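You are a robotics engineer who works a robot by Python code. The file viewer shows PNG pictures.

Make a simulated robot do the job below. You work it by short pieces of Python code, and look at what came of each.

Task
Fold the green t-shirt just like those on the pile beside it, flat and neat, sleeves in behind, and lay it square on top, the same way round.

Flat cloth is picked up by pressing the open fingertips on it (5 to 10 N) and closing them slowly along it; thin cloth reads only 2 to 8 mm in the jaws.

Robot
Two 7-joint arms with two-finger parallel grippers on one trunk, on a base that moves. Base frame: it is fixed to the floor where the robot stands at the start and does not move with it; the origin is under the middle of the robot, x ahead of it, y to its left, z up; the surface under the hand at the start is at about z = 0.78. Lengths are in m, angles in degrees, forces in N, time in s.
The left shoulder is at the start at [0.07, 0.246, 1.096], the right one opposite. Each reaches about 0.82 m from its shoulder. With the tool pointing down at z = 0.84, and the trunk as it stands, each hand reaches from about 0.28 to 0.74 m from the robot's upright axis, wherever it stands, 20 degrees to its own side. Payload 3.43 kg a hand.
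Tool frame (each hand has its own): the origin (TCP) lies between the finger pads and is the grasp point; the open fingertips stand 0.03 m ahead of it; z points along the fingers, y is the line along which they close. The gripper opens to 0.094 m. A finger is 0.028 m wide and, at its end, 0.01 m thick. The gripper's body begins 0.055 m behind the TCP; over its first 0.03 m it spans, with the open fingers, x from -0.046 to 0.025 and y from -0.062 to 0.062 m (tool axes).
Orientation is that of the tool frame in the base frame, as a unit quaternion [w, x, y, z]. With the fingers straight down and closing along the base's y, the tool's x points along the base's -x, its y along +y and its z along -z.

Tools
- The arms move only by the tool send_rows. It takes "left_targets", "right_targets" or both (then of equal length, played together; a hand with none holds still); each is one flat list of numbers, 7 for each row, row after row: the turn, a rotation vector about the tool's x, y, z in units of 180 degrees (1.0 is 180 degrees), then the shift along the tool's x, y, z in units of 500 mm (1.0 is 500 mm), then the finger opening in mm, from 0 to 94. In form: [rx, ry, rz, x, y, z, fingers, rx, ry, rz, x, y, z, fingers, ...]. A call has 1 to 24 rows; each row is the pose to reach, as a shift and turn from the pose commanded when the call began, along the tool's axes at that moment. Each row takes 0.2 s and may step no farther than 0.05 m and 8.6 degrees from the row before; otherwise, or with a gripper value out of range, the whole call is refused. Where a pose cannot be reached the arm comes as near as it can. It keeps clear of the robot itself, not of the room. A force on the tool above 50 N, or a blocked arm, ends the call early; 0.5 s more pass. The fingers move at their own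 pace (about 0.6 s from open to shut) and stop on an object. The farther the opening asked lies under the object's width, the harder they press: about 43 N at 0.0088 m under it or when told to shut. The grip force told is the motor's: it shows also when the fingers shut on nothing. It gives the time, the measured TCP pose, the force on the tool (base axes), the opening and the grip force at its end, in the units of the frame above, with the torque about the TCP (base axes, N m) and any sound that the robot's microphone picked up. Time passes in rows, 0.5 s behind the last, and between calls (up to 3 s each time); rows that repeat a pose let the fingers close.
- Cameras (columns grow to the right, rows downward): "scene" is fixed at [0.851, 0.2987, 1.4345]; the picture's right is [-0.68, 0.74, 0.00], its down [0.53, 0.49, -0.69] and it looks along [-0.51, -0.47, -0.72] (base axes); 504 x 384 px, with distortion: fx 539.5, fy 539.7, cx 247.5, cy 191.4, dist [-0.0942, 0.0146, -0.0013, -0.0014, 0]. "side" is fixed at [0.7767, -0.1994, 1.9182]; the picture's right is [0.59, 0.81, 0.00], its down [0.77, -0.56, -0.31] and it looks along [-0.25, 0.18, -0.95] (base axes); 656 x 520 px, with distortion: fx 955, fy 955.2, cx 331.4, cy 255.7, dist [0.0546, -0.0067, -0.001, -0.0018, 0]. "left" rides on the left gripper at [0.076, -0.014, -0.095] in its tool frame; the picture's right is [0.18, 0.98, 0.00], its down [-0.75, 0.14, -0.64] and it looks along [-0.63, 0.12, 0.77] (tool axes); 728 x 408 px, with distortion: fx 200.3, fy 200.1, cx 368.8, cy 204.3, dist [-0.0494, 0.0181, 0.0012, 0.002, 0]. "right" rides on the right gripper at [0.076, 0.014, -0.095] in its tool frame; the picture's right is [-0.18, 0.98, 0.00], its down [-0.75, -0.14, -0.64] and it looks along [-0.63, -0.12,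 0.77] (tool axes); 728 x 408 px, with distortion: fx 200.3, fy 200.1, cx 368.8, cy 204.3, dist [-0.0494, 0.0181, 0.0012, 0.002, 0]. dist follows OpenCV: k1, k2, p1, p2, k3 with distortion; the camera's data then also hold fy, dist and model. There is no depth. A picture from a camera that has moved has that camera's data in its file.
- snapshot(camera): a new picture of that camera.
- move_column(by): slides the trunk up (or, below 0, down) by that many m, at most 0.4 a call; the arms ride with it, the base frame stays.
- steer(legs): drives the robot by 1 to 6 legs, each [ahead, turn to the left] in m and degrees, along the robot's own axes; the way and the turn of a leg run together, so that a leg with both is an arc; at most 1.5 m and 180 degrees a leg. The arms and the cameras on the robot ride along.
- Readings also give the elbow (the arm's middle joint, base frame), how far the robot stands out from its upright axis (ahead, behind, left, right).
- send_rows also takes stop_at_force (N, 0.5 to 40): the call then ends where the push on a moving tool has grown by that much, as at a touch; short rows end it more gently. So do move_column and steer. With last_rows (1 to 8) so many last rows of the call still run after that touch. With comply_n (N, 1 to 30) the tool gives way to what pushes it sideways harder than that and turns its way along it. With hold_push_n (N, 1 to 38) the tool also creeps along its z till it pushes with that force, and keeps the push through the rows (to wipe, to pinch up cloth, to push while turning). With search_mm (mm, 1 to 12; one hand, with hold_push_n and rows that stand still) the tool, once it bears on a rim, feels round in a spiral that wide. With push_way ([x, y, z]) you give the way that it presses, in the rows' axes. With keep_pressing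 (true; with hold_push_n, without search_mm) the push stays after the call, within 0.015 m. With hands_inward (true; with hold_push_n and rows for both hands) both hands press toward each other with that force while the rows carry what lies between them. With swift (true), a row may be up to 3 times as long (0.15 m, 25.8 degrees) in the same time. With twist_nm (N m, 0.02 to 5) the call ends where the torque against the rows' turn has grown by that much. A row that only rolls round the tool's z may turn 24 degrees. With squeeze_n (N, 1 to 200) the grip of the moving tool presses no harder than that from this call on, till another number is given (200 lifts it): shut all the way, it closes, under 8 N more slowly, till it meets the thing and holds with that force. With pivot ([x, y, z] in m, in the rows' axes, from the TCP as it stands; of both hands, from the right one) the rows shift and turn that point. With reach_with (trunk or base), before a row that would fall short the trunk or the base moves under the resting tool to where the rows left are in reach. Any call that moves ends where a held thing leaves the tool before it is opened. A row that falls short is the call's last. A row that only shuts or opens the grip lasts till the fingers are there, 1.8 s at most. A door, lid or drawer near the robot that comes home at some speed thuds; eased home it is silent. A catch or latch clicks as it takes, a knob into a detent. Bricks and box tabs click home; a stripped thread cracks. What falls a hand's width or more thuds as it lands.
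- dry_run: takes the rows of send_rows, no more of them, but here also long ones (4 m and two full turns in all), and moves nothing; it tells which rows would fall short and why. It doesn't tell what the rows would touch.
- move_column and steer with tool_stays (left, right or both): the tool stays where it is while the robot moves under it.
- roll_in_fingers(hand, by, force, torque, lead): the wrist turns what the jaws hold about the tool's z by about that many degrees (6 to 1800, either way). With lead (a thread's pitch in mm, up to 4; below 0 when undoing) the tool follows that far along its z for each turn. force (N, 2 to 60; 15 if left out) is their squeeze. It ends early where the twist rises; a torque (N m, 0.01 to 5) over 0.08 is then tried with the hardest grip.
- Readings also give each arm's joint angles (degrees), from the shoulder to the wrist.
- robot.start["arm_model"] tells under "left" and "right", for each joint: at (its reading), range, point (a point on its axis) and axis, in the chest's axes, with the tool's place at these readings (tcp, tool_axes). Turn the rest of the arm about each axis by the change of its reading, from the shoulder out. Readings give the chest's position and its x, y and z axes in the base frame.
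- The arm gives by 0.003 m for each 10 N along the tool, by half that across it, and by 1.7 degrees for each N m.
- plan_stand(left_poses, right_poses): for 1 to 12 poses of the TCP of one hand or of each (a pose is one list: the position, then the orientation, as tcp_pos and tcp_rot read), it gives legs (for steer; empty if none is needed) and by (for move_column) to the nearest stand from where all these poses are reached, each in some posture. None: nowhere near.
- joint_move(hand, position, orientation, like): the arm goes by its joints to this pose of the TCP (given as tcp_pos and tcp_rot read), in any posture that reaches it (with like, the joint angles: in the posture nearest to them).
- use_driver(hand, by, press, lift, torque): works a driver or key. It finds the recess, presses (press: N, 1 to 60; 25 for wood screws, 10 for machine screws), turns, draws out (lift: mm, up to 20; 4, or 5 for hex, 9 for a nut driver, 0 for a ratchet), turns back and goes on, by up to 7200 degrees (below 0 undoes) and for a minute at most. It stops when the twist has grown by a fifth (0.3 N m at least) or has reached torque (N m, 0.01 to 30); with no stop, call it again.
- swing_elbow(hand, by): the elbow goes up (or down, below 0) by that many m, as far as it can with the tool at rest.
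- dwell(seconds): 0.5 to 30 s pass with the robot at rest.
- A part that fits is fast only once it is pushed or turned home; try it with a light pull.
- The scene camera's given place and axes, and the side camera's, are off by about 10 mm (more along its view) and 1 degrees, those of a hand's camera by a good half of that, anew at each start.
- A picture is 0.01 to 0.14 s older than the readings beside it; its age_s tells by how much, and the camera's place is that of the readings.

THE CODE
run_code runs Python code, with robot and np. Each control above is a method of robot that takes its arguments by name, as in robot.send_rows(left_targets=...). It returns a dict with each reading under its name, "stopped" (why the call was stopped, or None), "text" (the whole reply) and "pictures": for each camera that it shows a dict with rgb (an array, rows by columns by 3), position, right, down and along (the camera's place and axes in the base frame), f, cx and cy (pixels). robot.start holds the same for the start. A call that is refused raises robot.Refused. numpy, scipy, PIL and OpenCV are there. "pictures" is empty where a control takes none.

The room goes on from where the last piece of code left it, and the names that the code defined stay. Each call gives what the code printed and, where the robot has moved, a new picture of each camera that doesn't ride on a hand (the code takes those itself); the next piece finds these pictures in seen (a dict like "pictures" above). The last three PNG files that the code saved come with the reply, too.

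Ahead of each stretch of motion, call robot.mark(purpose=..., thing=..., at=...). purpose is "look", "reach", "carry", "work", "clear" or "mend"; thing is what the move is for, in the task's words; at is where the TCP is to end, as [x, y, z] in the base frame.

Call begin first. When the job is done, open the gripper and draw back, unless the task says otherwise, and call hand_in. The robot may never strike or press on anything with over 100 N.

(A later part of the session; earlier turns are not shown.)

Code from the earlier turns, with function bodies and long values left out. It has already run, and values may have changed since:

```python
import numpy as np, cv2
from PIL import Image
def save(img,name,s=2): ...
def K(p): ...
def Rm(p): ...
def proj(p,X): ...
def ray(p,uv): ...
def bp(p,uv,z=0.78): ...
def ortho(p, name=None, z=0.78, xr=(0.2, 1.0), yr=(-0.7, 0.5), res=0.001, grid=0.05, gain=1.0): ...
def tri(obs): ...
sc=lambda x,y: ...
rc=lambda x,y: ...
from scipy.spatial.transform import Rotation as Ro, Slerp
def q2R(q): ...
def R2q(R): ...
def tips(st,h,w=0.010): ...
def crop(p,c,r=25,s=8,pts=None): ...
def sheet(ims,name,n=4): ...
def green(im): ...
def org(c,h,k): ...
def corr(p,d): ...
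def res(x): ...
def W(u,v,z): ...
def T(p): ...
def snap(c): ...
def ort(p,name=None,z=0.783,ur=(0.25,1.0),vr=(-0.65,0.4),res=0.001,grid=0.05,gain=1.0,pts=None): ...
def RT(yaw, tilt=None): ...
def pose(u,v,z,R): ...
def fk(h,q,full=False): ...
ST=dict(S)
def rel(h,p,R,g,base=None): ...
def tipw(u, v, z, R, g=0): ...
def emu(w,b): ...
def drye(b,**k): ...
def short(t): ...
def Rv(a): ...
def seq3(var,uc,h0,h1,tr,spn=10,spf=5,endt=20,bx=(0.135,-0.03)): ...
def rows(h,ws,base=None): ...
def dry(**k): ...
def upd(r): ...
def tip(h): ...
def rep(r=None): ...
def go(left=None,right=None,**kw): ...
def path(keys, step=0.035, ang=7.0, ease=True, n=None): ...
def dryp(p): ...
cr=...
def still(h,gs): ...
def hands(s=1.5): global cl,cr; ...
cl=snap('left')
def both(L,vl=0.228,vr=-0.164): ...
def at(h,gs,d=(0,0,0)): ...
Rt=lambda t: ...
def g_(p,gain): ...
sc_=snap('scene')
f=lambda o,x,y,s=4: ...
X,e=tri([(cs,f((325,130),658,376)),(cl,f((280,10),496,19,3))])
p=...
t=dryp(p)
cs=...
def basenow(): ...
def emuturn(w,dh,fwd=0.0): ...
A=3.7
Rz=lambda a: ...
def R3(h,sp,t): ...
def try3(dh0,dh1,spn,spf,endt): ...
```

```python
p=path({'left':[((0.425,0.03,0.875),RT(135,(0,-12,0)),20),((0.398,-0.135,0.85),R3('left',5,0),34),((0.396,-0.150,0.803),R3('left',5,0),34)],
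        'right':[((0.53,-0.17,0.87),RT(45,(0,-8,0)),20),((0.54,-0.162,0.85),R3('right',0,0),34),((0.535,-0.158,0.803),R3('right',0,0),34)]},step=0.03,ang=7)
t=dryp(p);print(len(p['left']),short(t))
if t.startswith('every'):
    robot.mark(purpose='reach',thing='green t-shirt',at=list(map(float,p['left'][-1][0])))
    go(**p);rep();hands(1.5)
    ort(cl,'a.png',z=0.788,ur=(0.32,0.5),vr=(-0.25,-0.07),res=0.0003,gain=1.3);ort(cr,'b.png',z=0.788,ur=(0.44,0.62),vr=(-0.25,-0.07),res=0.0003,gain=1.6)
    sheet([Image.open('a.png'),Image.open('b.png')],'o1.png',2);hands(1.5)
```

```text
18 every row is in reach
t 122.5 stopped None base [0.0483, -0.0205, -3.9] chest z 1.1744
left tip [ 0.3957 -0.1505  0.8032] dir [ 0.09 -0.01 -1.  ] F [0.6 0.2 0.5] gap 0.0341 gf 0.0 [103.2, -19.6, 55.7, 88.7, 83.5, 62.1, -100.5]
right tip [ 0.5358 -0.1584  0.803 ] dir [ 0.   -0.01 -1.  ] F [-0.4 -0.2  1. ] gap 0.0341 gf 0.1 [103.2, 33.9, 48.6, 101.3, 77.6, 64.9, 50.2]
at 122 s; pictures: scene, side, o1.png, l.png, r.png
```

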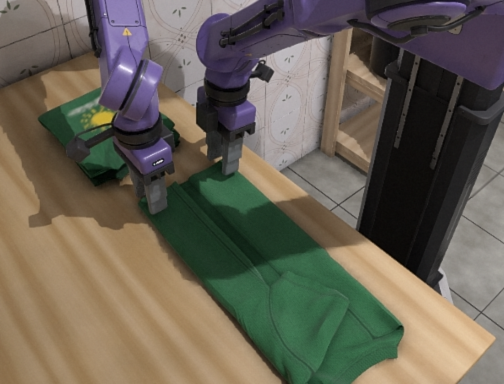

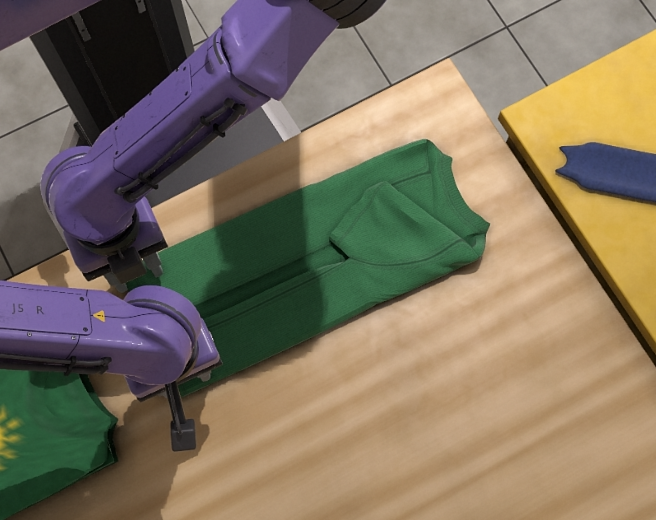

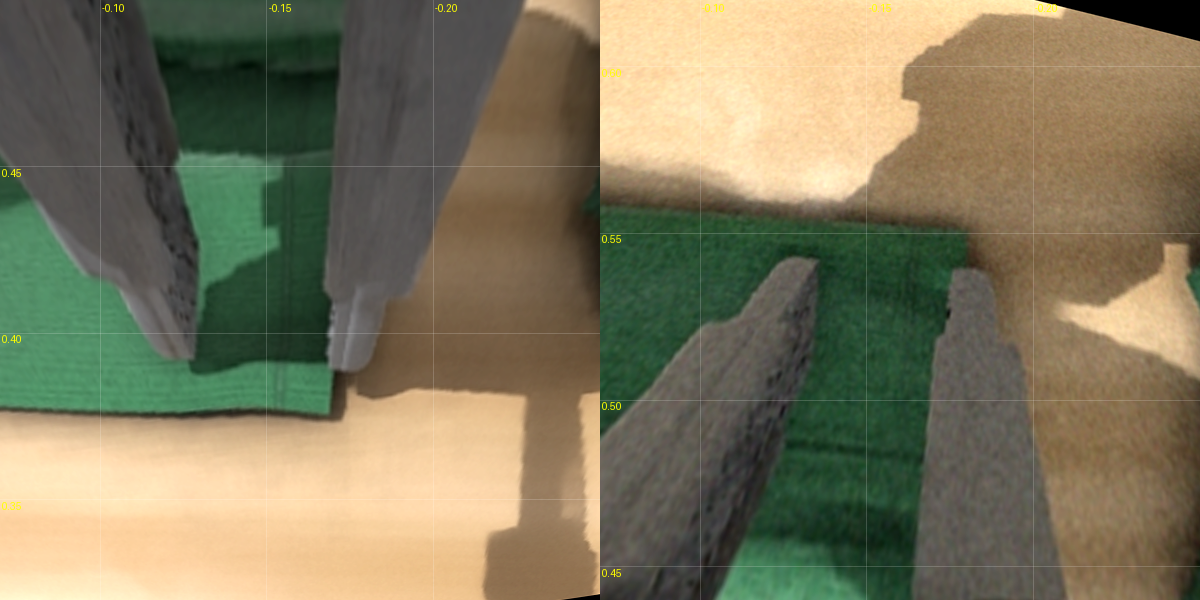

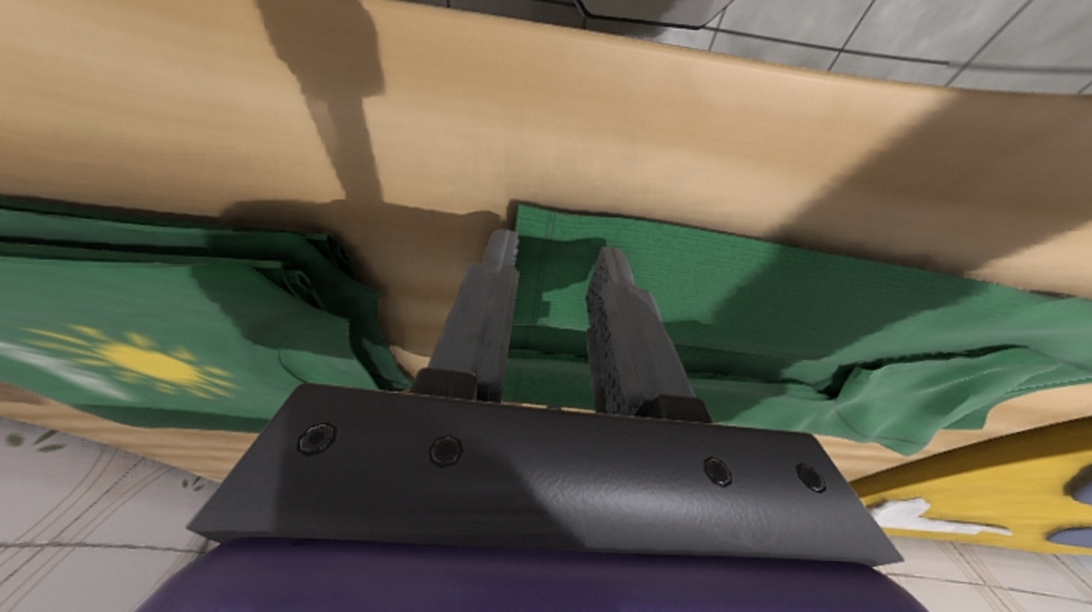

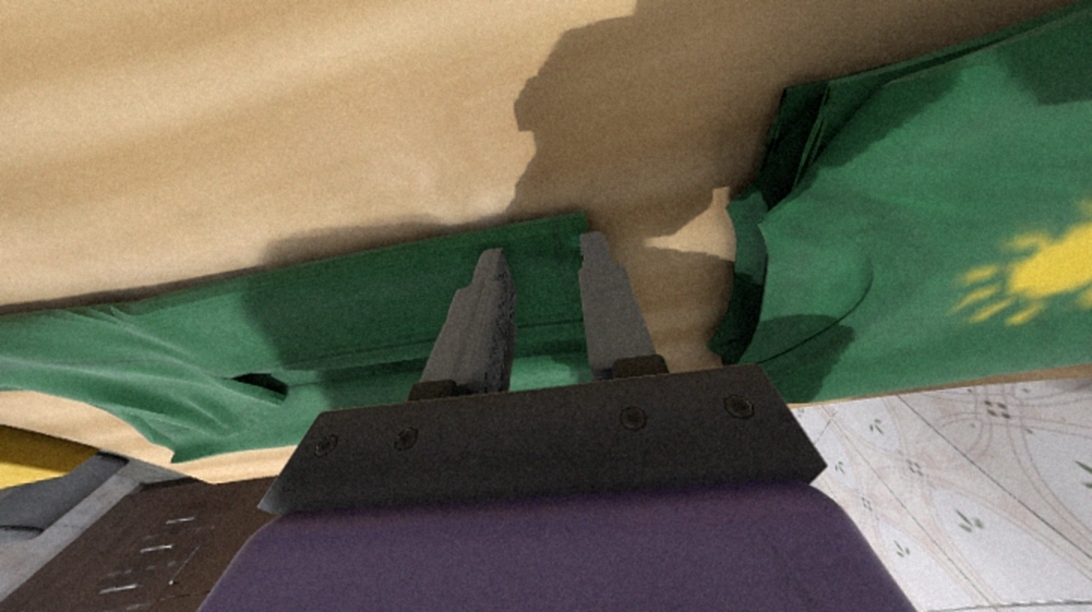

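```python
go(left=at('left',[34],(0,0.005,-0.006))+at('left',[34],(-0.001,0.005,-0.011)),right=at('right',[34],(0,0.003,-0.006))+at('right',[34],(0,0.003,-0.011)))
r=go(left=still('left',[34]*4),right=still('right',[34]*4),hold_push_n=7);rep()
gs=[34,28,22,16,10,0]
r=go(left=still('left',gs),right=still('right',gs),hold_push_n=7);rep()
hands(2)
cs=snap('side');ort(cs,'o1.png',z=0.79,ur=(0.3,0.7),vr=(-0.25,0.32),res=0.0005,gain=1.3)
```

```text
t 124.6 stopped None base [0.0483, -0.0205, -3.9] chest z 1.1742
left tip [ 0.3946 -0.1454  0.7847] dir [ 0.09 -0.01 -1.  ] F [ 0.3 -0.2  2.4] gap 0.0341 gf 0.1 [98.6, -18.2, 55.5, 88.3, 77.8, 63.3, -99.8]
right tip [ 0.5353 -0.1556  0.7852] dir [ 0.   -0.01 -1.  ] F [-0.8 -0.3  3.5] gap 0.0341 gf 0.2 [100.6, 32.6, 48.5, 99.5, 76.9, 63.1, 51.4]
t 131.6 stopped None base [0.0483, -0.0205, -3.9] chest z 1.1741
left tip [ 0.3944 -0.1451  0.7843] dir [ 0.09 -0.01 -1.  ] F [-0.2 -1.   7.6] gap 0.0065 gf 21.8 [98.3, -18.0, 55.6, 88.1, 78.0, 63.3, -100.2]
right tip [ 0.5353 -0.1546  0.7845] dir [ 0.   -0.01 -1.  ] F [-0.1 -0.8  6.5] gap 0.0044 gf 13.9 [100.4, 32.3, 48.6, 99.1, 77.0, 63.2, 51.2]
at 132 s; pictures: scene, side, l.png, r.png, o1.png
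```

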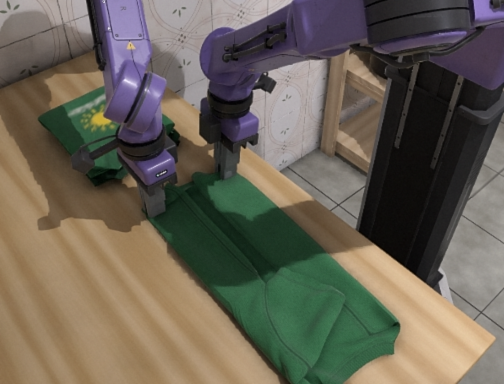

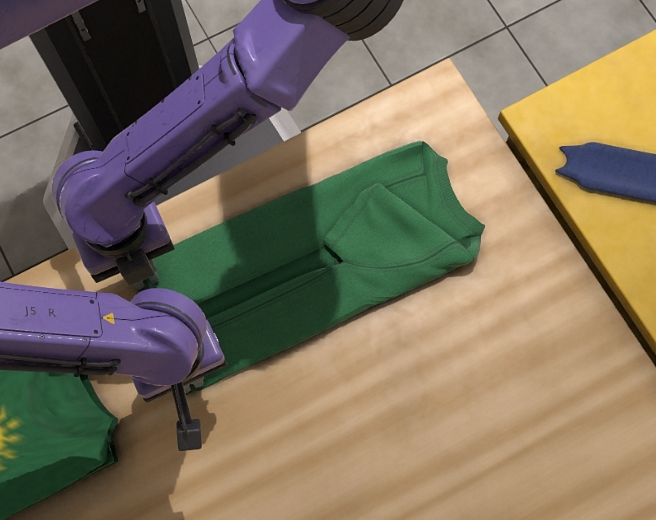

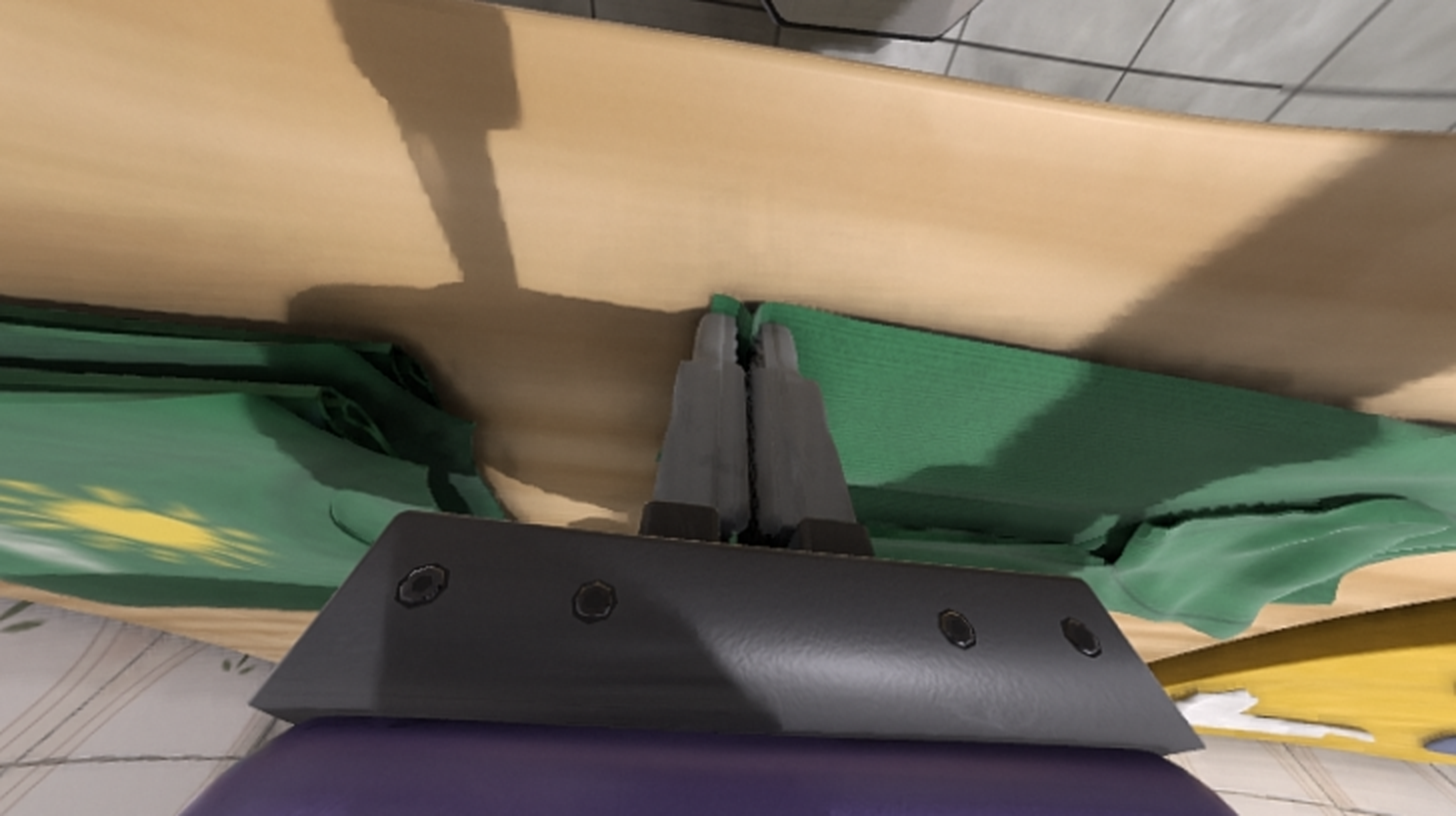

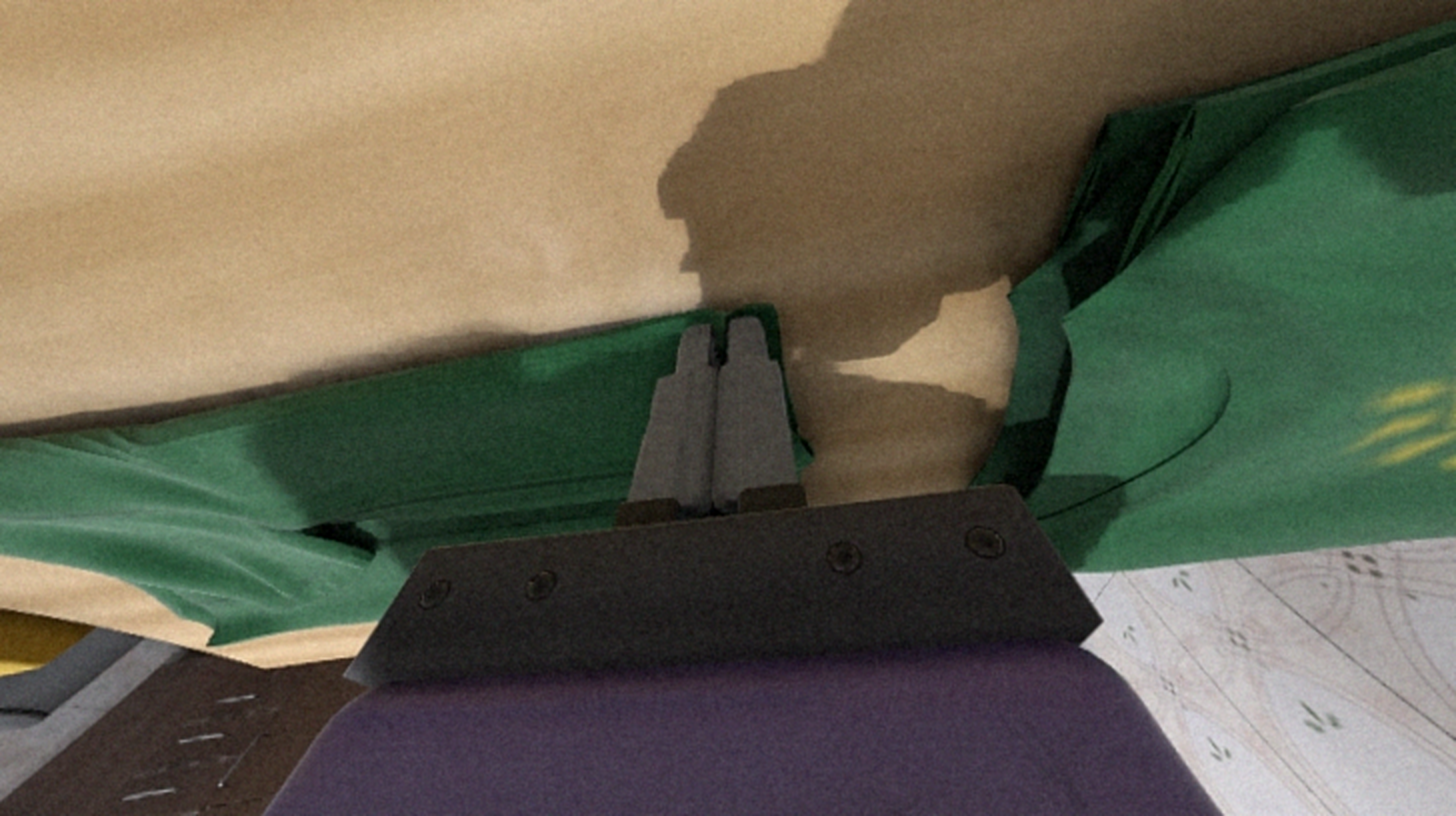

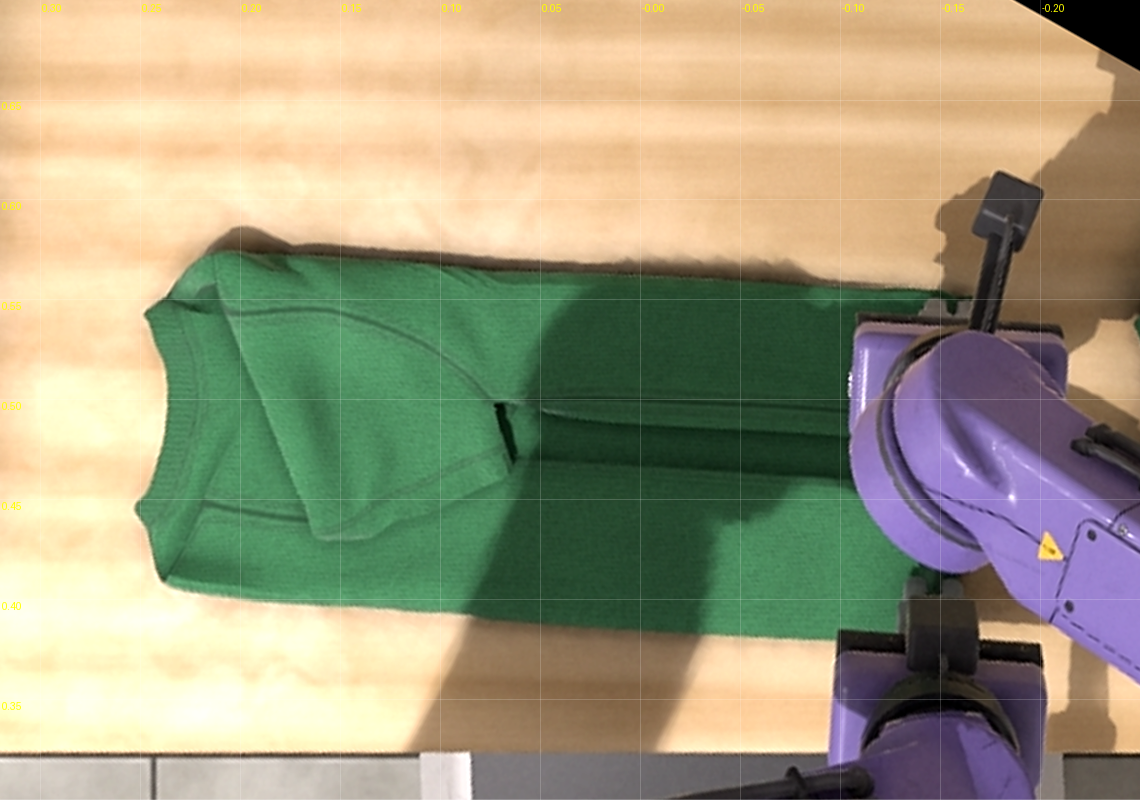

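```python
def hem(L,sp=(5,0)):
    # L: (v of the middle, z, tilt)
    o={}
    for h,u0,v0,s in(('left',0.3944,-0.1451,sp[0]),('right',0.5355,-0.1546,sp[1])):
        o[h]=[((u0+0.0645*(v+0.15),v0+(v+0.15),z),R3(h,s,t),0) for v,z,t in L]
    return o
p=path(hem([(-0.147,0.797,0),(-0.125,0.84,0),(-0.08,0.895,0),(-0.025,0.94,0),(0.03,0.957,2)]),step=0.02)
t=dryp(p);print(len(p['left']),short(t))
if t.startswith('every'):
    robot.mark(purpose='work',thing='green t-shirt',at=list(map(float,W(0.417,0.197,0.84))))
    go(**p);rep();hands(1.5)
    cs=snap('side');ort(cs,'o1.png',z=0.79,ur=(0.3,0.7),vr=(-0.25,0.32),res=0.0005,gain=1.3)
```

```text
16 every row is in reach
t 135.6 stopped None base [0.0483, -0.0205, -3.9] chest z 1.1743
left tip [0.4063 0.0339 0.9555] dir [ 0.09 -0.03 -1.  ] F [ 0.6 -0.5 -0.4] gap 0.0065 gf 21.8 [122.0, 26.3, 63.4, 126.5, 81.8, 74.4, -115.1]
right tip [0.5483 0.0245 0.9538] dir [-0.01 -0.03 -1.  ] F [-0.4  0.1  0. ] gap 0.0044 gf 12.6 [111.6, 7.2, 63.6, 82.5, 90.0, 86.9, 47.3]
at 136 s; pictures: scene, side, l.png, r.png, o1.png
```

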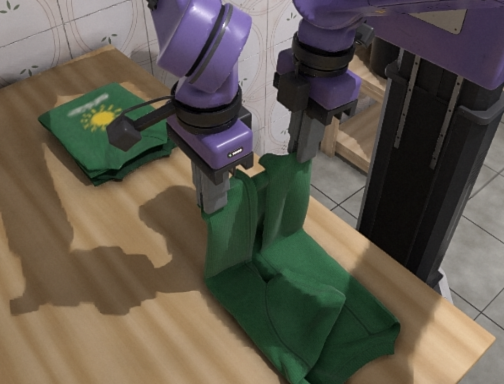

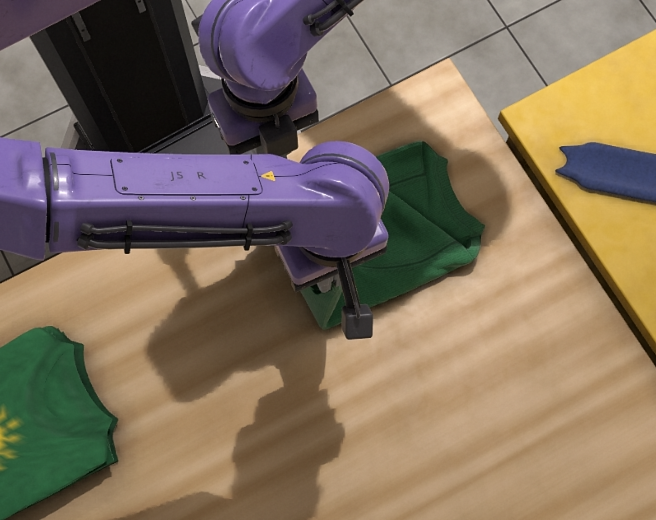

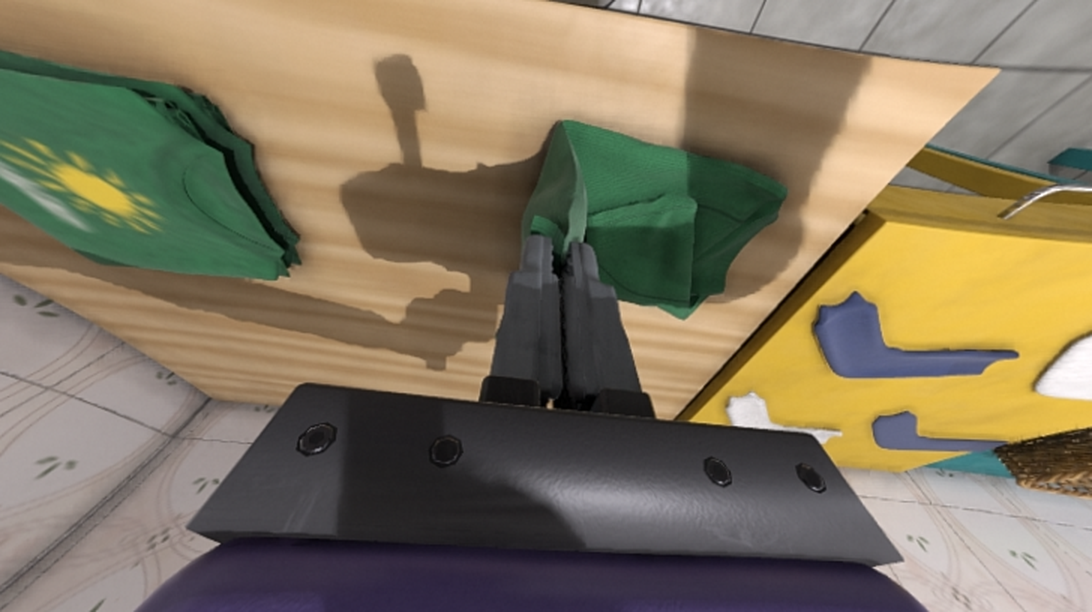

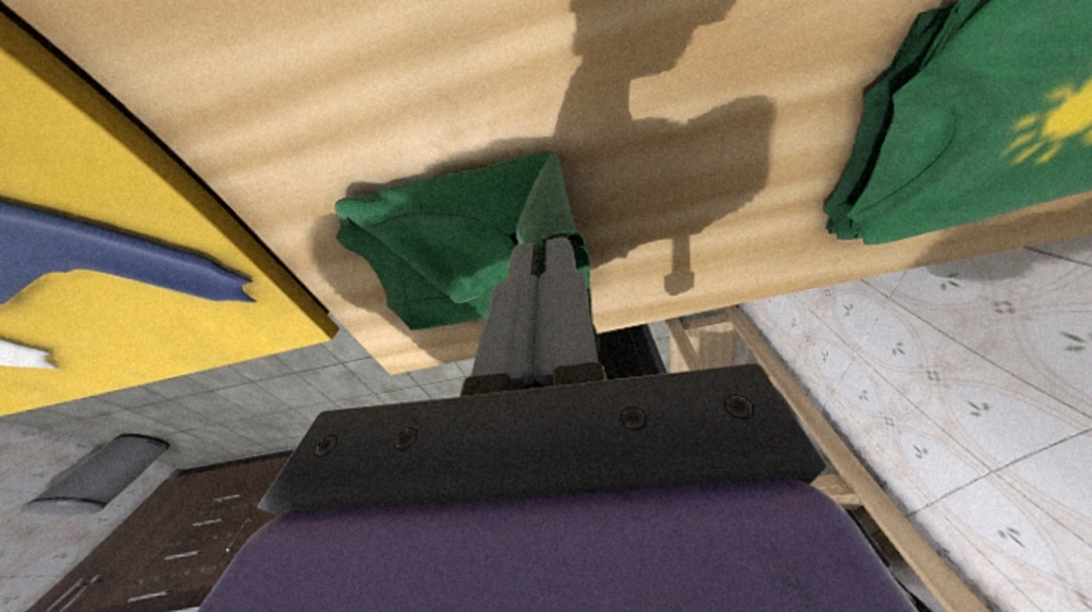

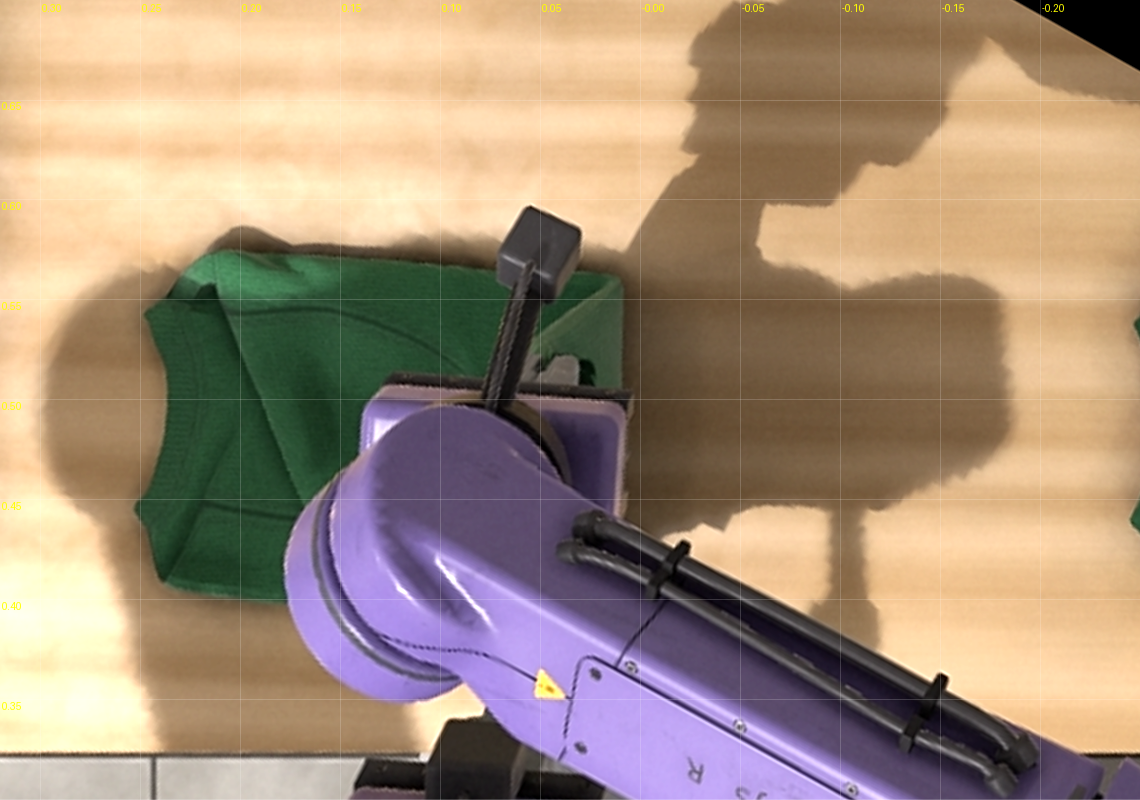

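```python
r=robot.steer(legs=[[0.0,25.0]],tool_stays='both');upd(r);rep()
for et in (20,30,10):
    p=path(hem([(0.095,0.93,et*0.35),(0.15,0.875,et*0.7),(0.188,0.82,et)]),step=0.018)
    print(et,len(p['left']),short(dryp(p)))
```

```text
t 140.3 stopped None base [0.0464, -0.0237, 20.4] chest z 1.1743
left tip [0.4069 0.0316 0.955 ] dir [ 0.09 -0.04 -1.  ] F [0.3 0.3 0. ] gap 0.0065 gf 21.9 [115.2, -1.0, 72.4, 104.0, 86.3, 75.8, -133.8]
right tip [0.5484 0.02   0.9534] dir [-0.01 -0.03 -1.  ] F [ 0.1  0.  -0.2] gap 0.0044 gf 12.5 [123.3, 45.1, 51.6, 112.2, 82.7, 85.4, 62.6]
20 15 every row is in reach
30 15 every row is in reach
10 15 every row is in reach
at 140 s; pictures: scene, side
```

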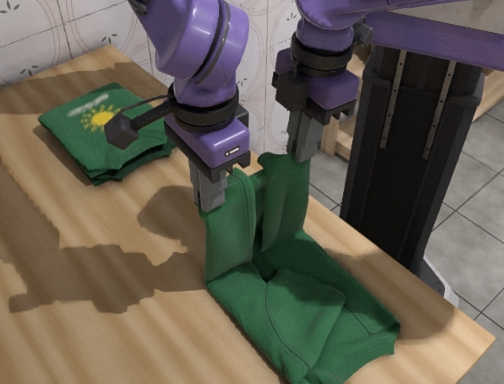

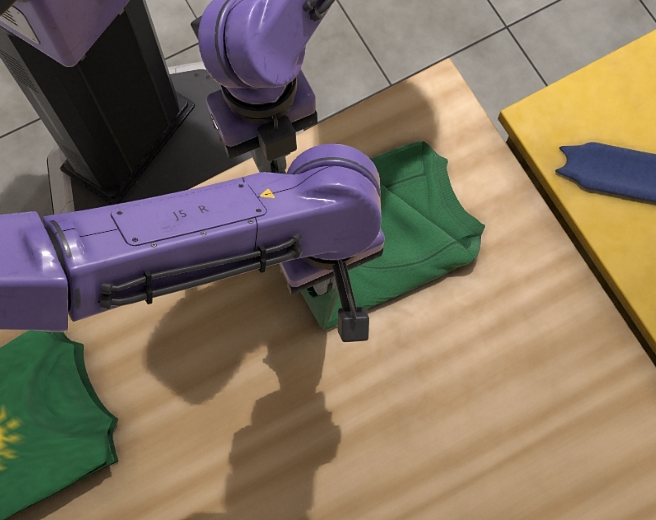

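```python
p=path(hem([(0.095,0.93,10),(0.15,0.875,21),(0.188,0.82,30)]),step=0.018)
robot.mark(purpose='work',thing='green t-shirt',at=list(map(float,p['left'][-1][0])))
go(**p);rep();hands(1.5)
cs=snap('side');ort(cs,'o1.png',z=0.795,ur=(0.3,0.7),vr=(-0.1,0.32),res=0.0004,gain=1.4)
```

```text
t 144.2 stopped None base [0.0464, -0.0237, 20.4] chest z 1.1743
left tip [0.4159 0.1932 0.82  ] dir [ 0.06 -0.5  -0.86] F [ 0.6 -0.1  0.1] gap 0.0052 gf 43.1 [87.8, 36.0, 65.8, 102.1, 96.5, 53.6, -171.8]
right tip [0.5569 0.1836 0.8195] dir [-0.03 -0.5  -0.87] F [ 0.8 -1.5 -1.4] gap 0.0042 gf 12.3 [83.4, -20.3, 39.0, 22.7, 84.2, 116.7, 29.9]
at 145 s; pictures: scene, side, l.png, r.png, o1.png
```

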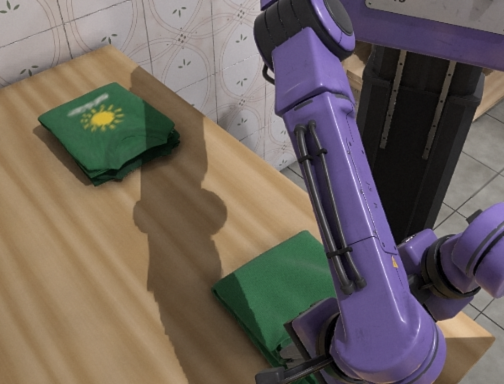

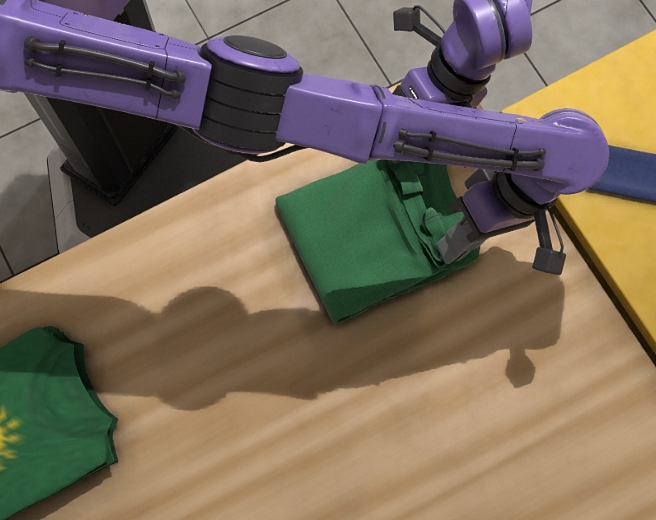

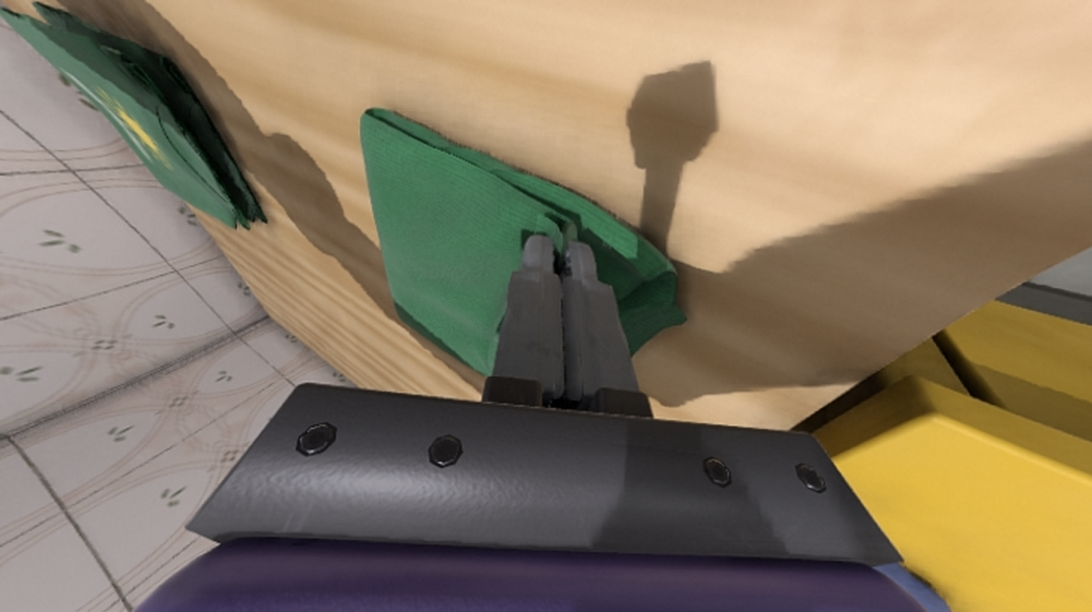

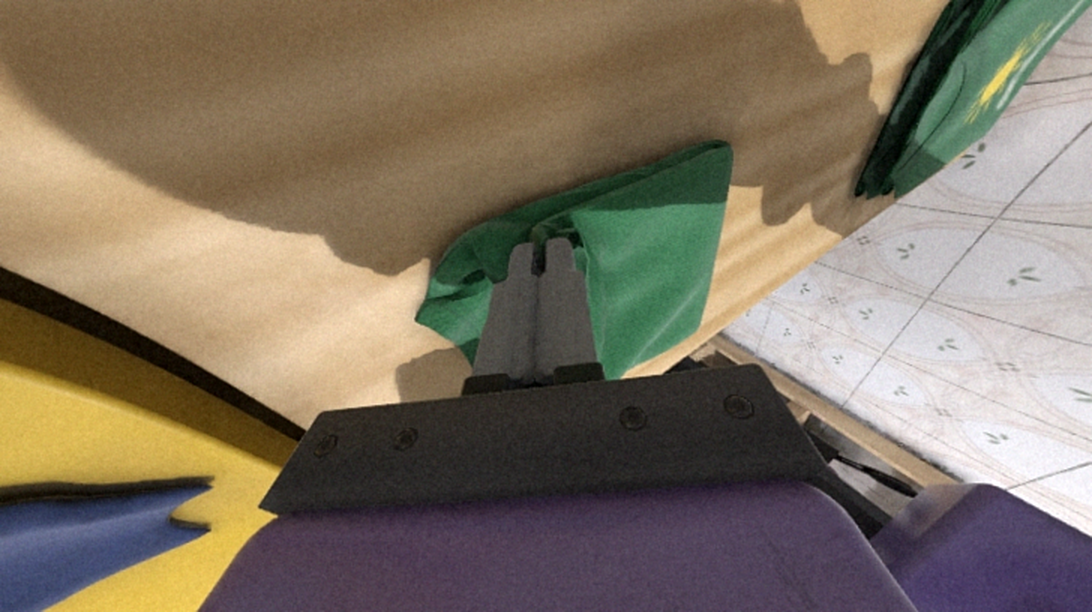

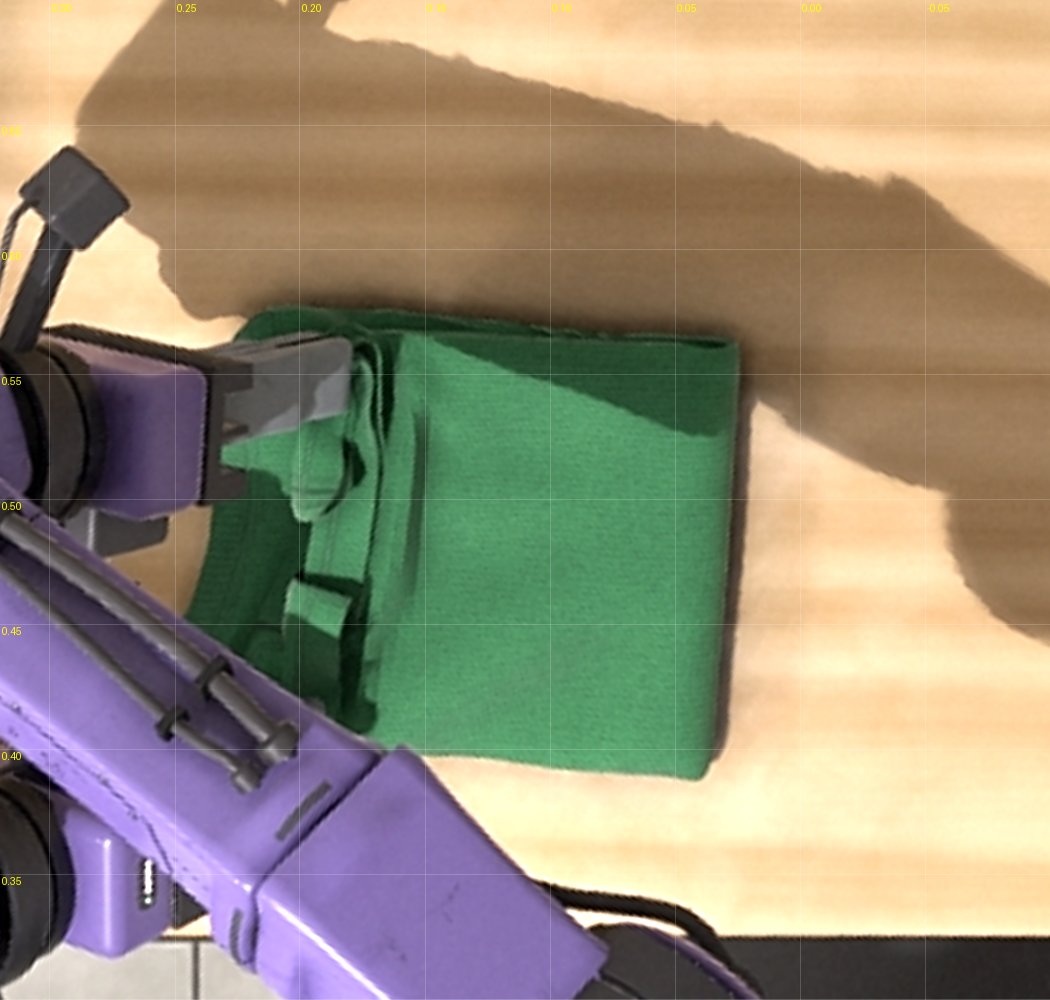

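```python
p0=path(hem([(0.190,0.813,27)]),step=0.005,ease=False);go(**p0)
op={h:still(h,[22]) for h in('left','right')}
p=path(hem([(0.196,0.828,22),(0.19,0.848,10)]),step=0.012,ang=4)
n=len(p['left']);p={h:op[h]+[(a,b_,g) for (a,b_,_),g in zip(p[h],np.r_[[22]*(n//2),np.linspace(30,66,n-n//2)])] for h in p}
t=dryp(p);print(short(t))
if t.startswith('every'):
    robot.mark(purpose='clear',thing='green t-shirt',at=list(map(float,p['left'][-1][0])))
    go(**p);rep();hands(1.5)
    cs=snap('side');ort(cs,'o1.png',z=0.80,ur=(0.3,0.7),vr=(-0.1,0.32),res=0.0004,gain=1.4)
```

```text
every row is in reach
t 156.5 stopped None base [0.0464, -0.0237, 20.4] chest z 1.1743
left tip [0.4162 0.1943 0.848 ] dir [ 0.08 -0.17 -0.98] F [0.1 0.1 0.2] gap 0.0663 gf 0.1 [102.2, 26.0, 59.1, 108.8, 79.9, 60.8, -149.6]
right tip [0.5573 0.1859 0.848 ] dir [-0.01 -0.17 -0.99] F [ 0.8 -0.3 -0.2] gap 0.0663 gf 0.2 [99.1, 4.8, 55.2, 66.9, 87.2, 87.2, 59.3]
at 157 s; pictures: scene, side, l.png, r.png, o1.png
```

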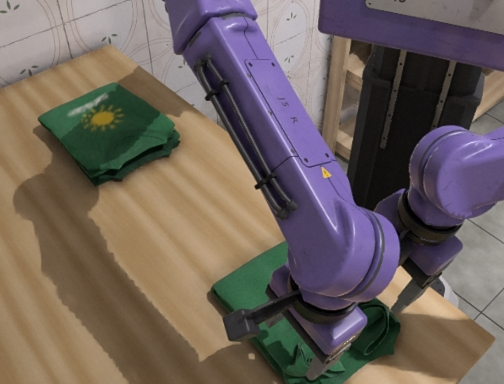

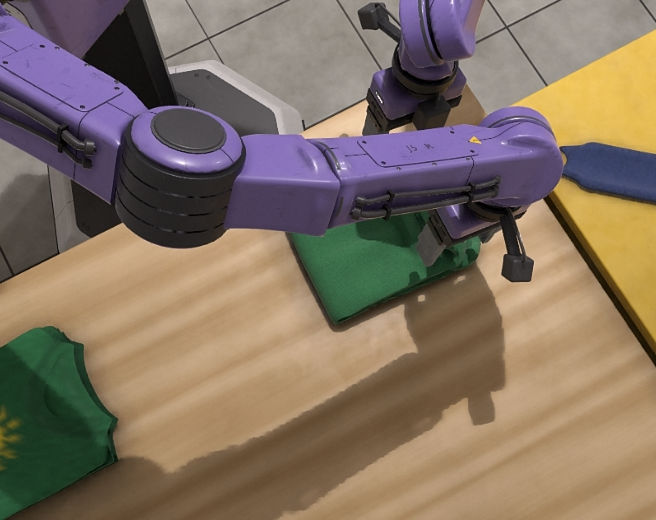

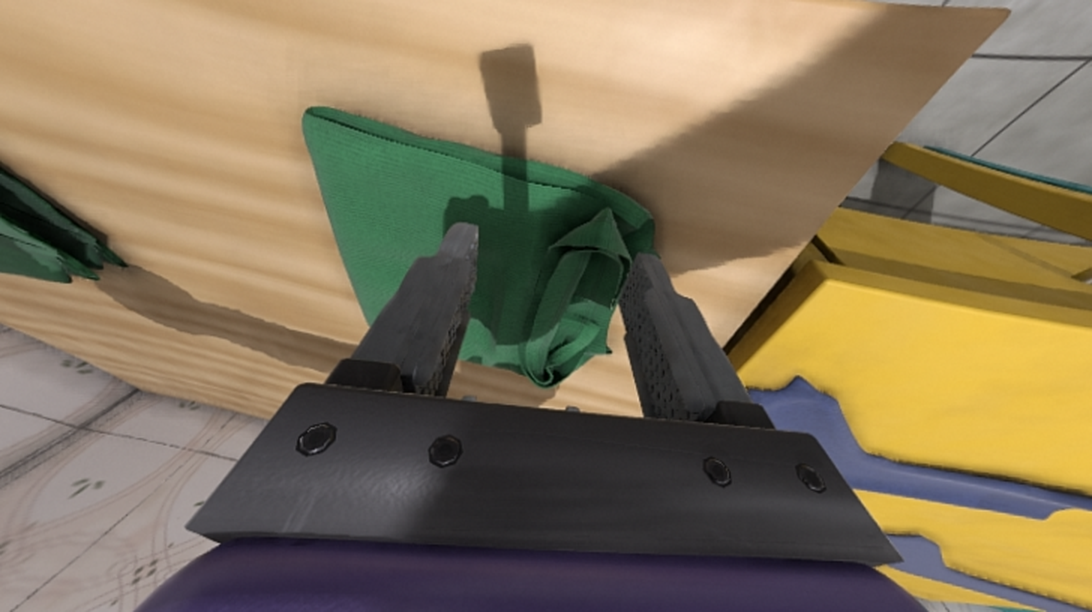

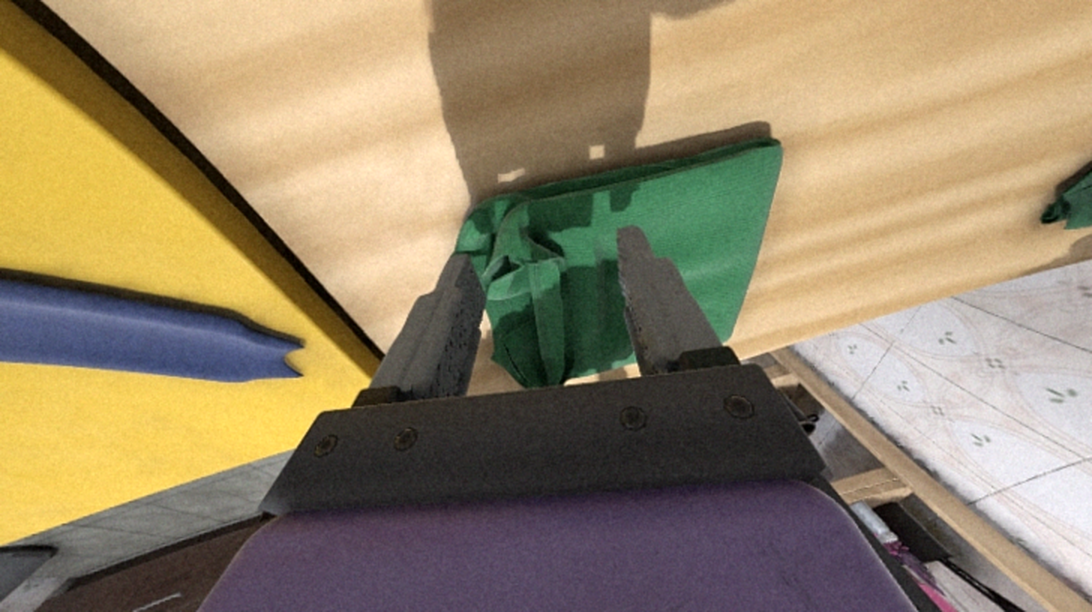

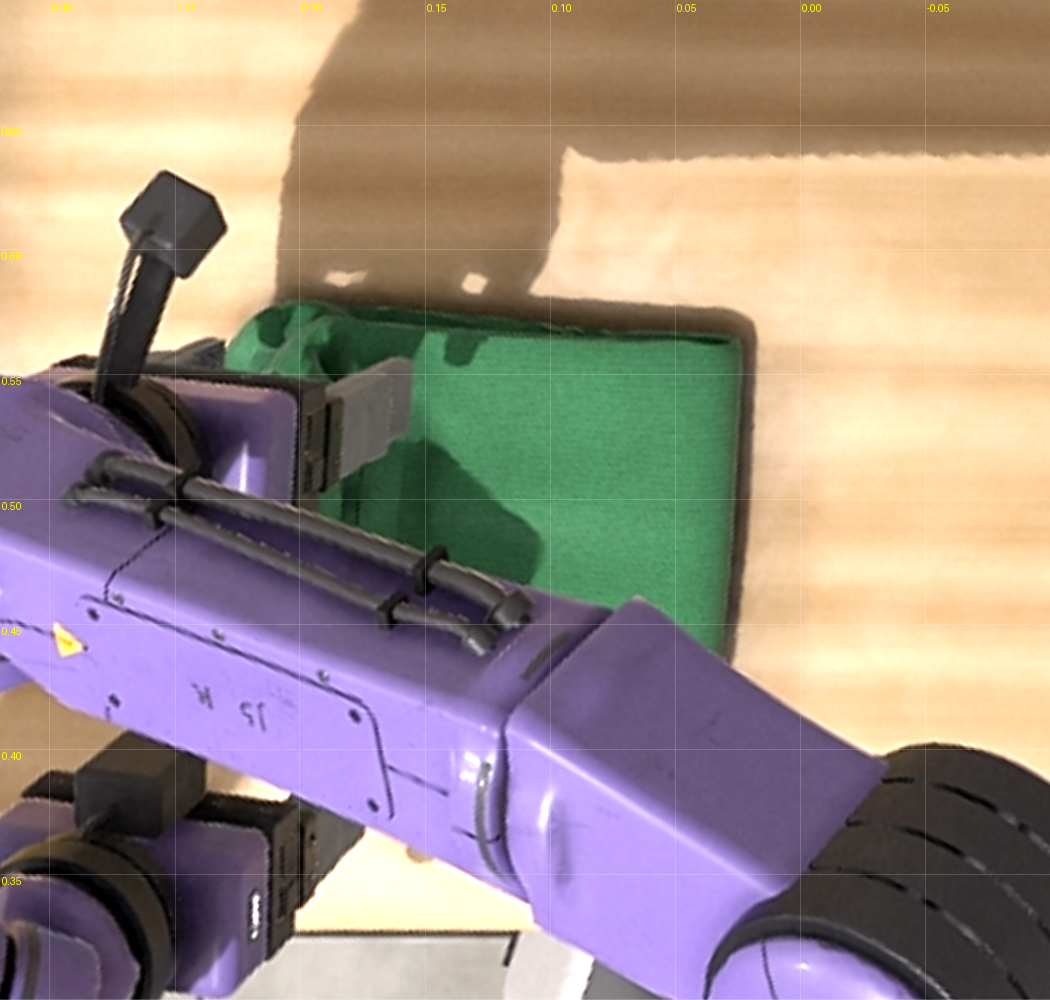

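```python
ims=[]
for z in (0.802,0.816):
    for c,gn in((cl,1.5),(cr,1.7)):
        ort(c,'a.png',z=z,ur=(0.38,0.6),vr=(0.08,0.29),res=0.00035,gain=gn,grid=0.02);ims.append(Image.open('a.png').copy())
sheet(ims,'o1.png',2)
X,e=tri([(cl,(305/1.5,110/1.5)),(cr,(733/1.5,342/1.5))]);print(T(X),e)
X,e=tri([(cs,(334,324)),(cr,(779/1.5,143/1.5))]);print(T(X),e)
```

```text
[0.38531135 0.03978048 0.79835438] [array([-5.3, -0.2]), array([-2.7, -0.8])]
[0.56047363 0.02552756 0.79227819] [array([-0.6, -1.9]), array([ 0.6, -2.7])]
at 157 s; pictures: a.png, o1.png
```

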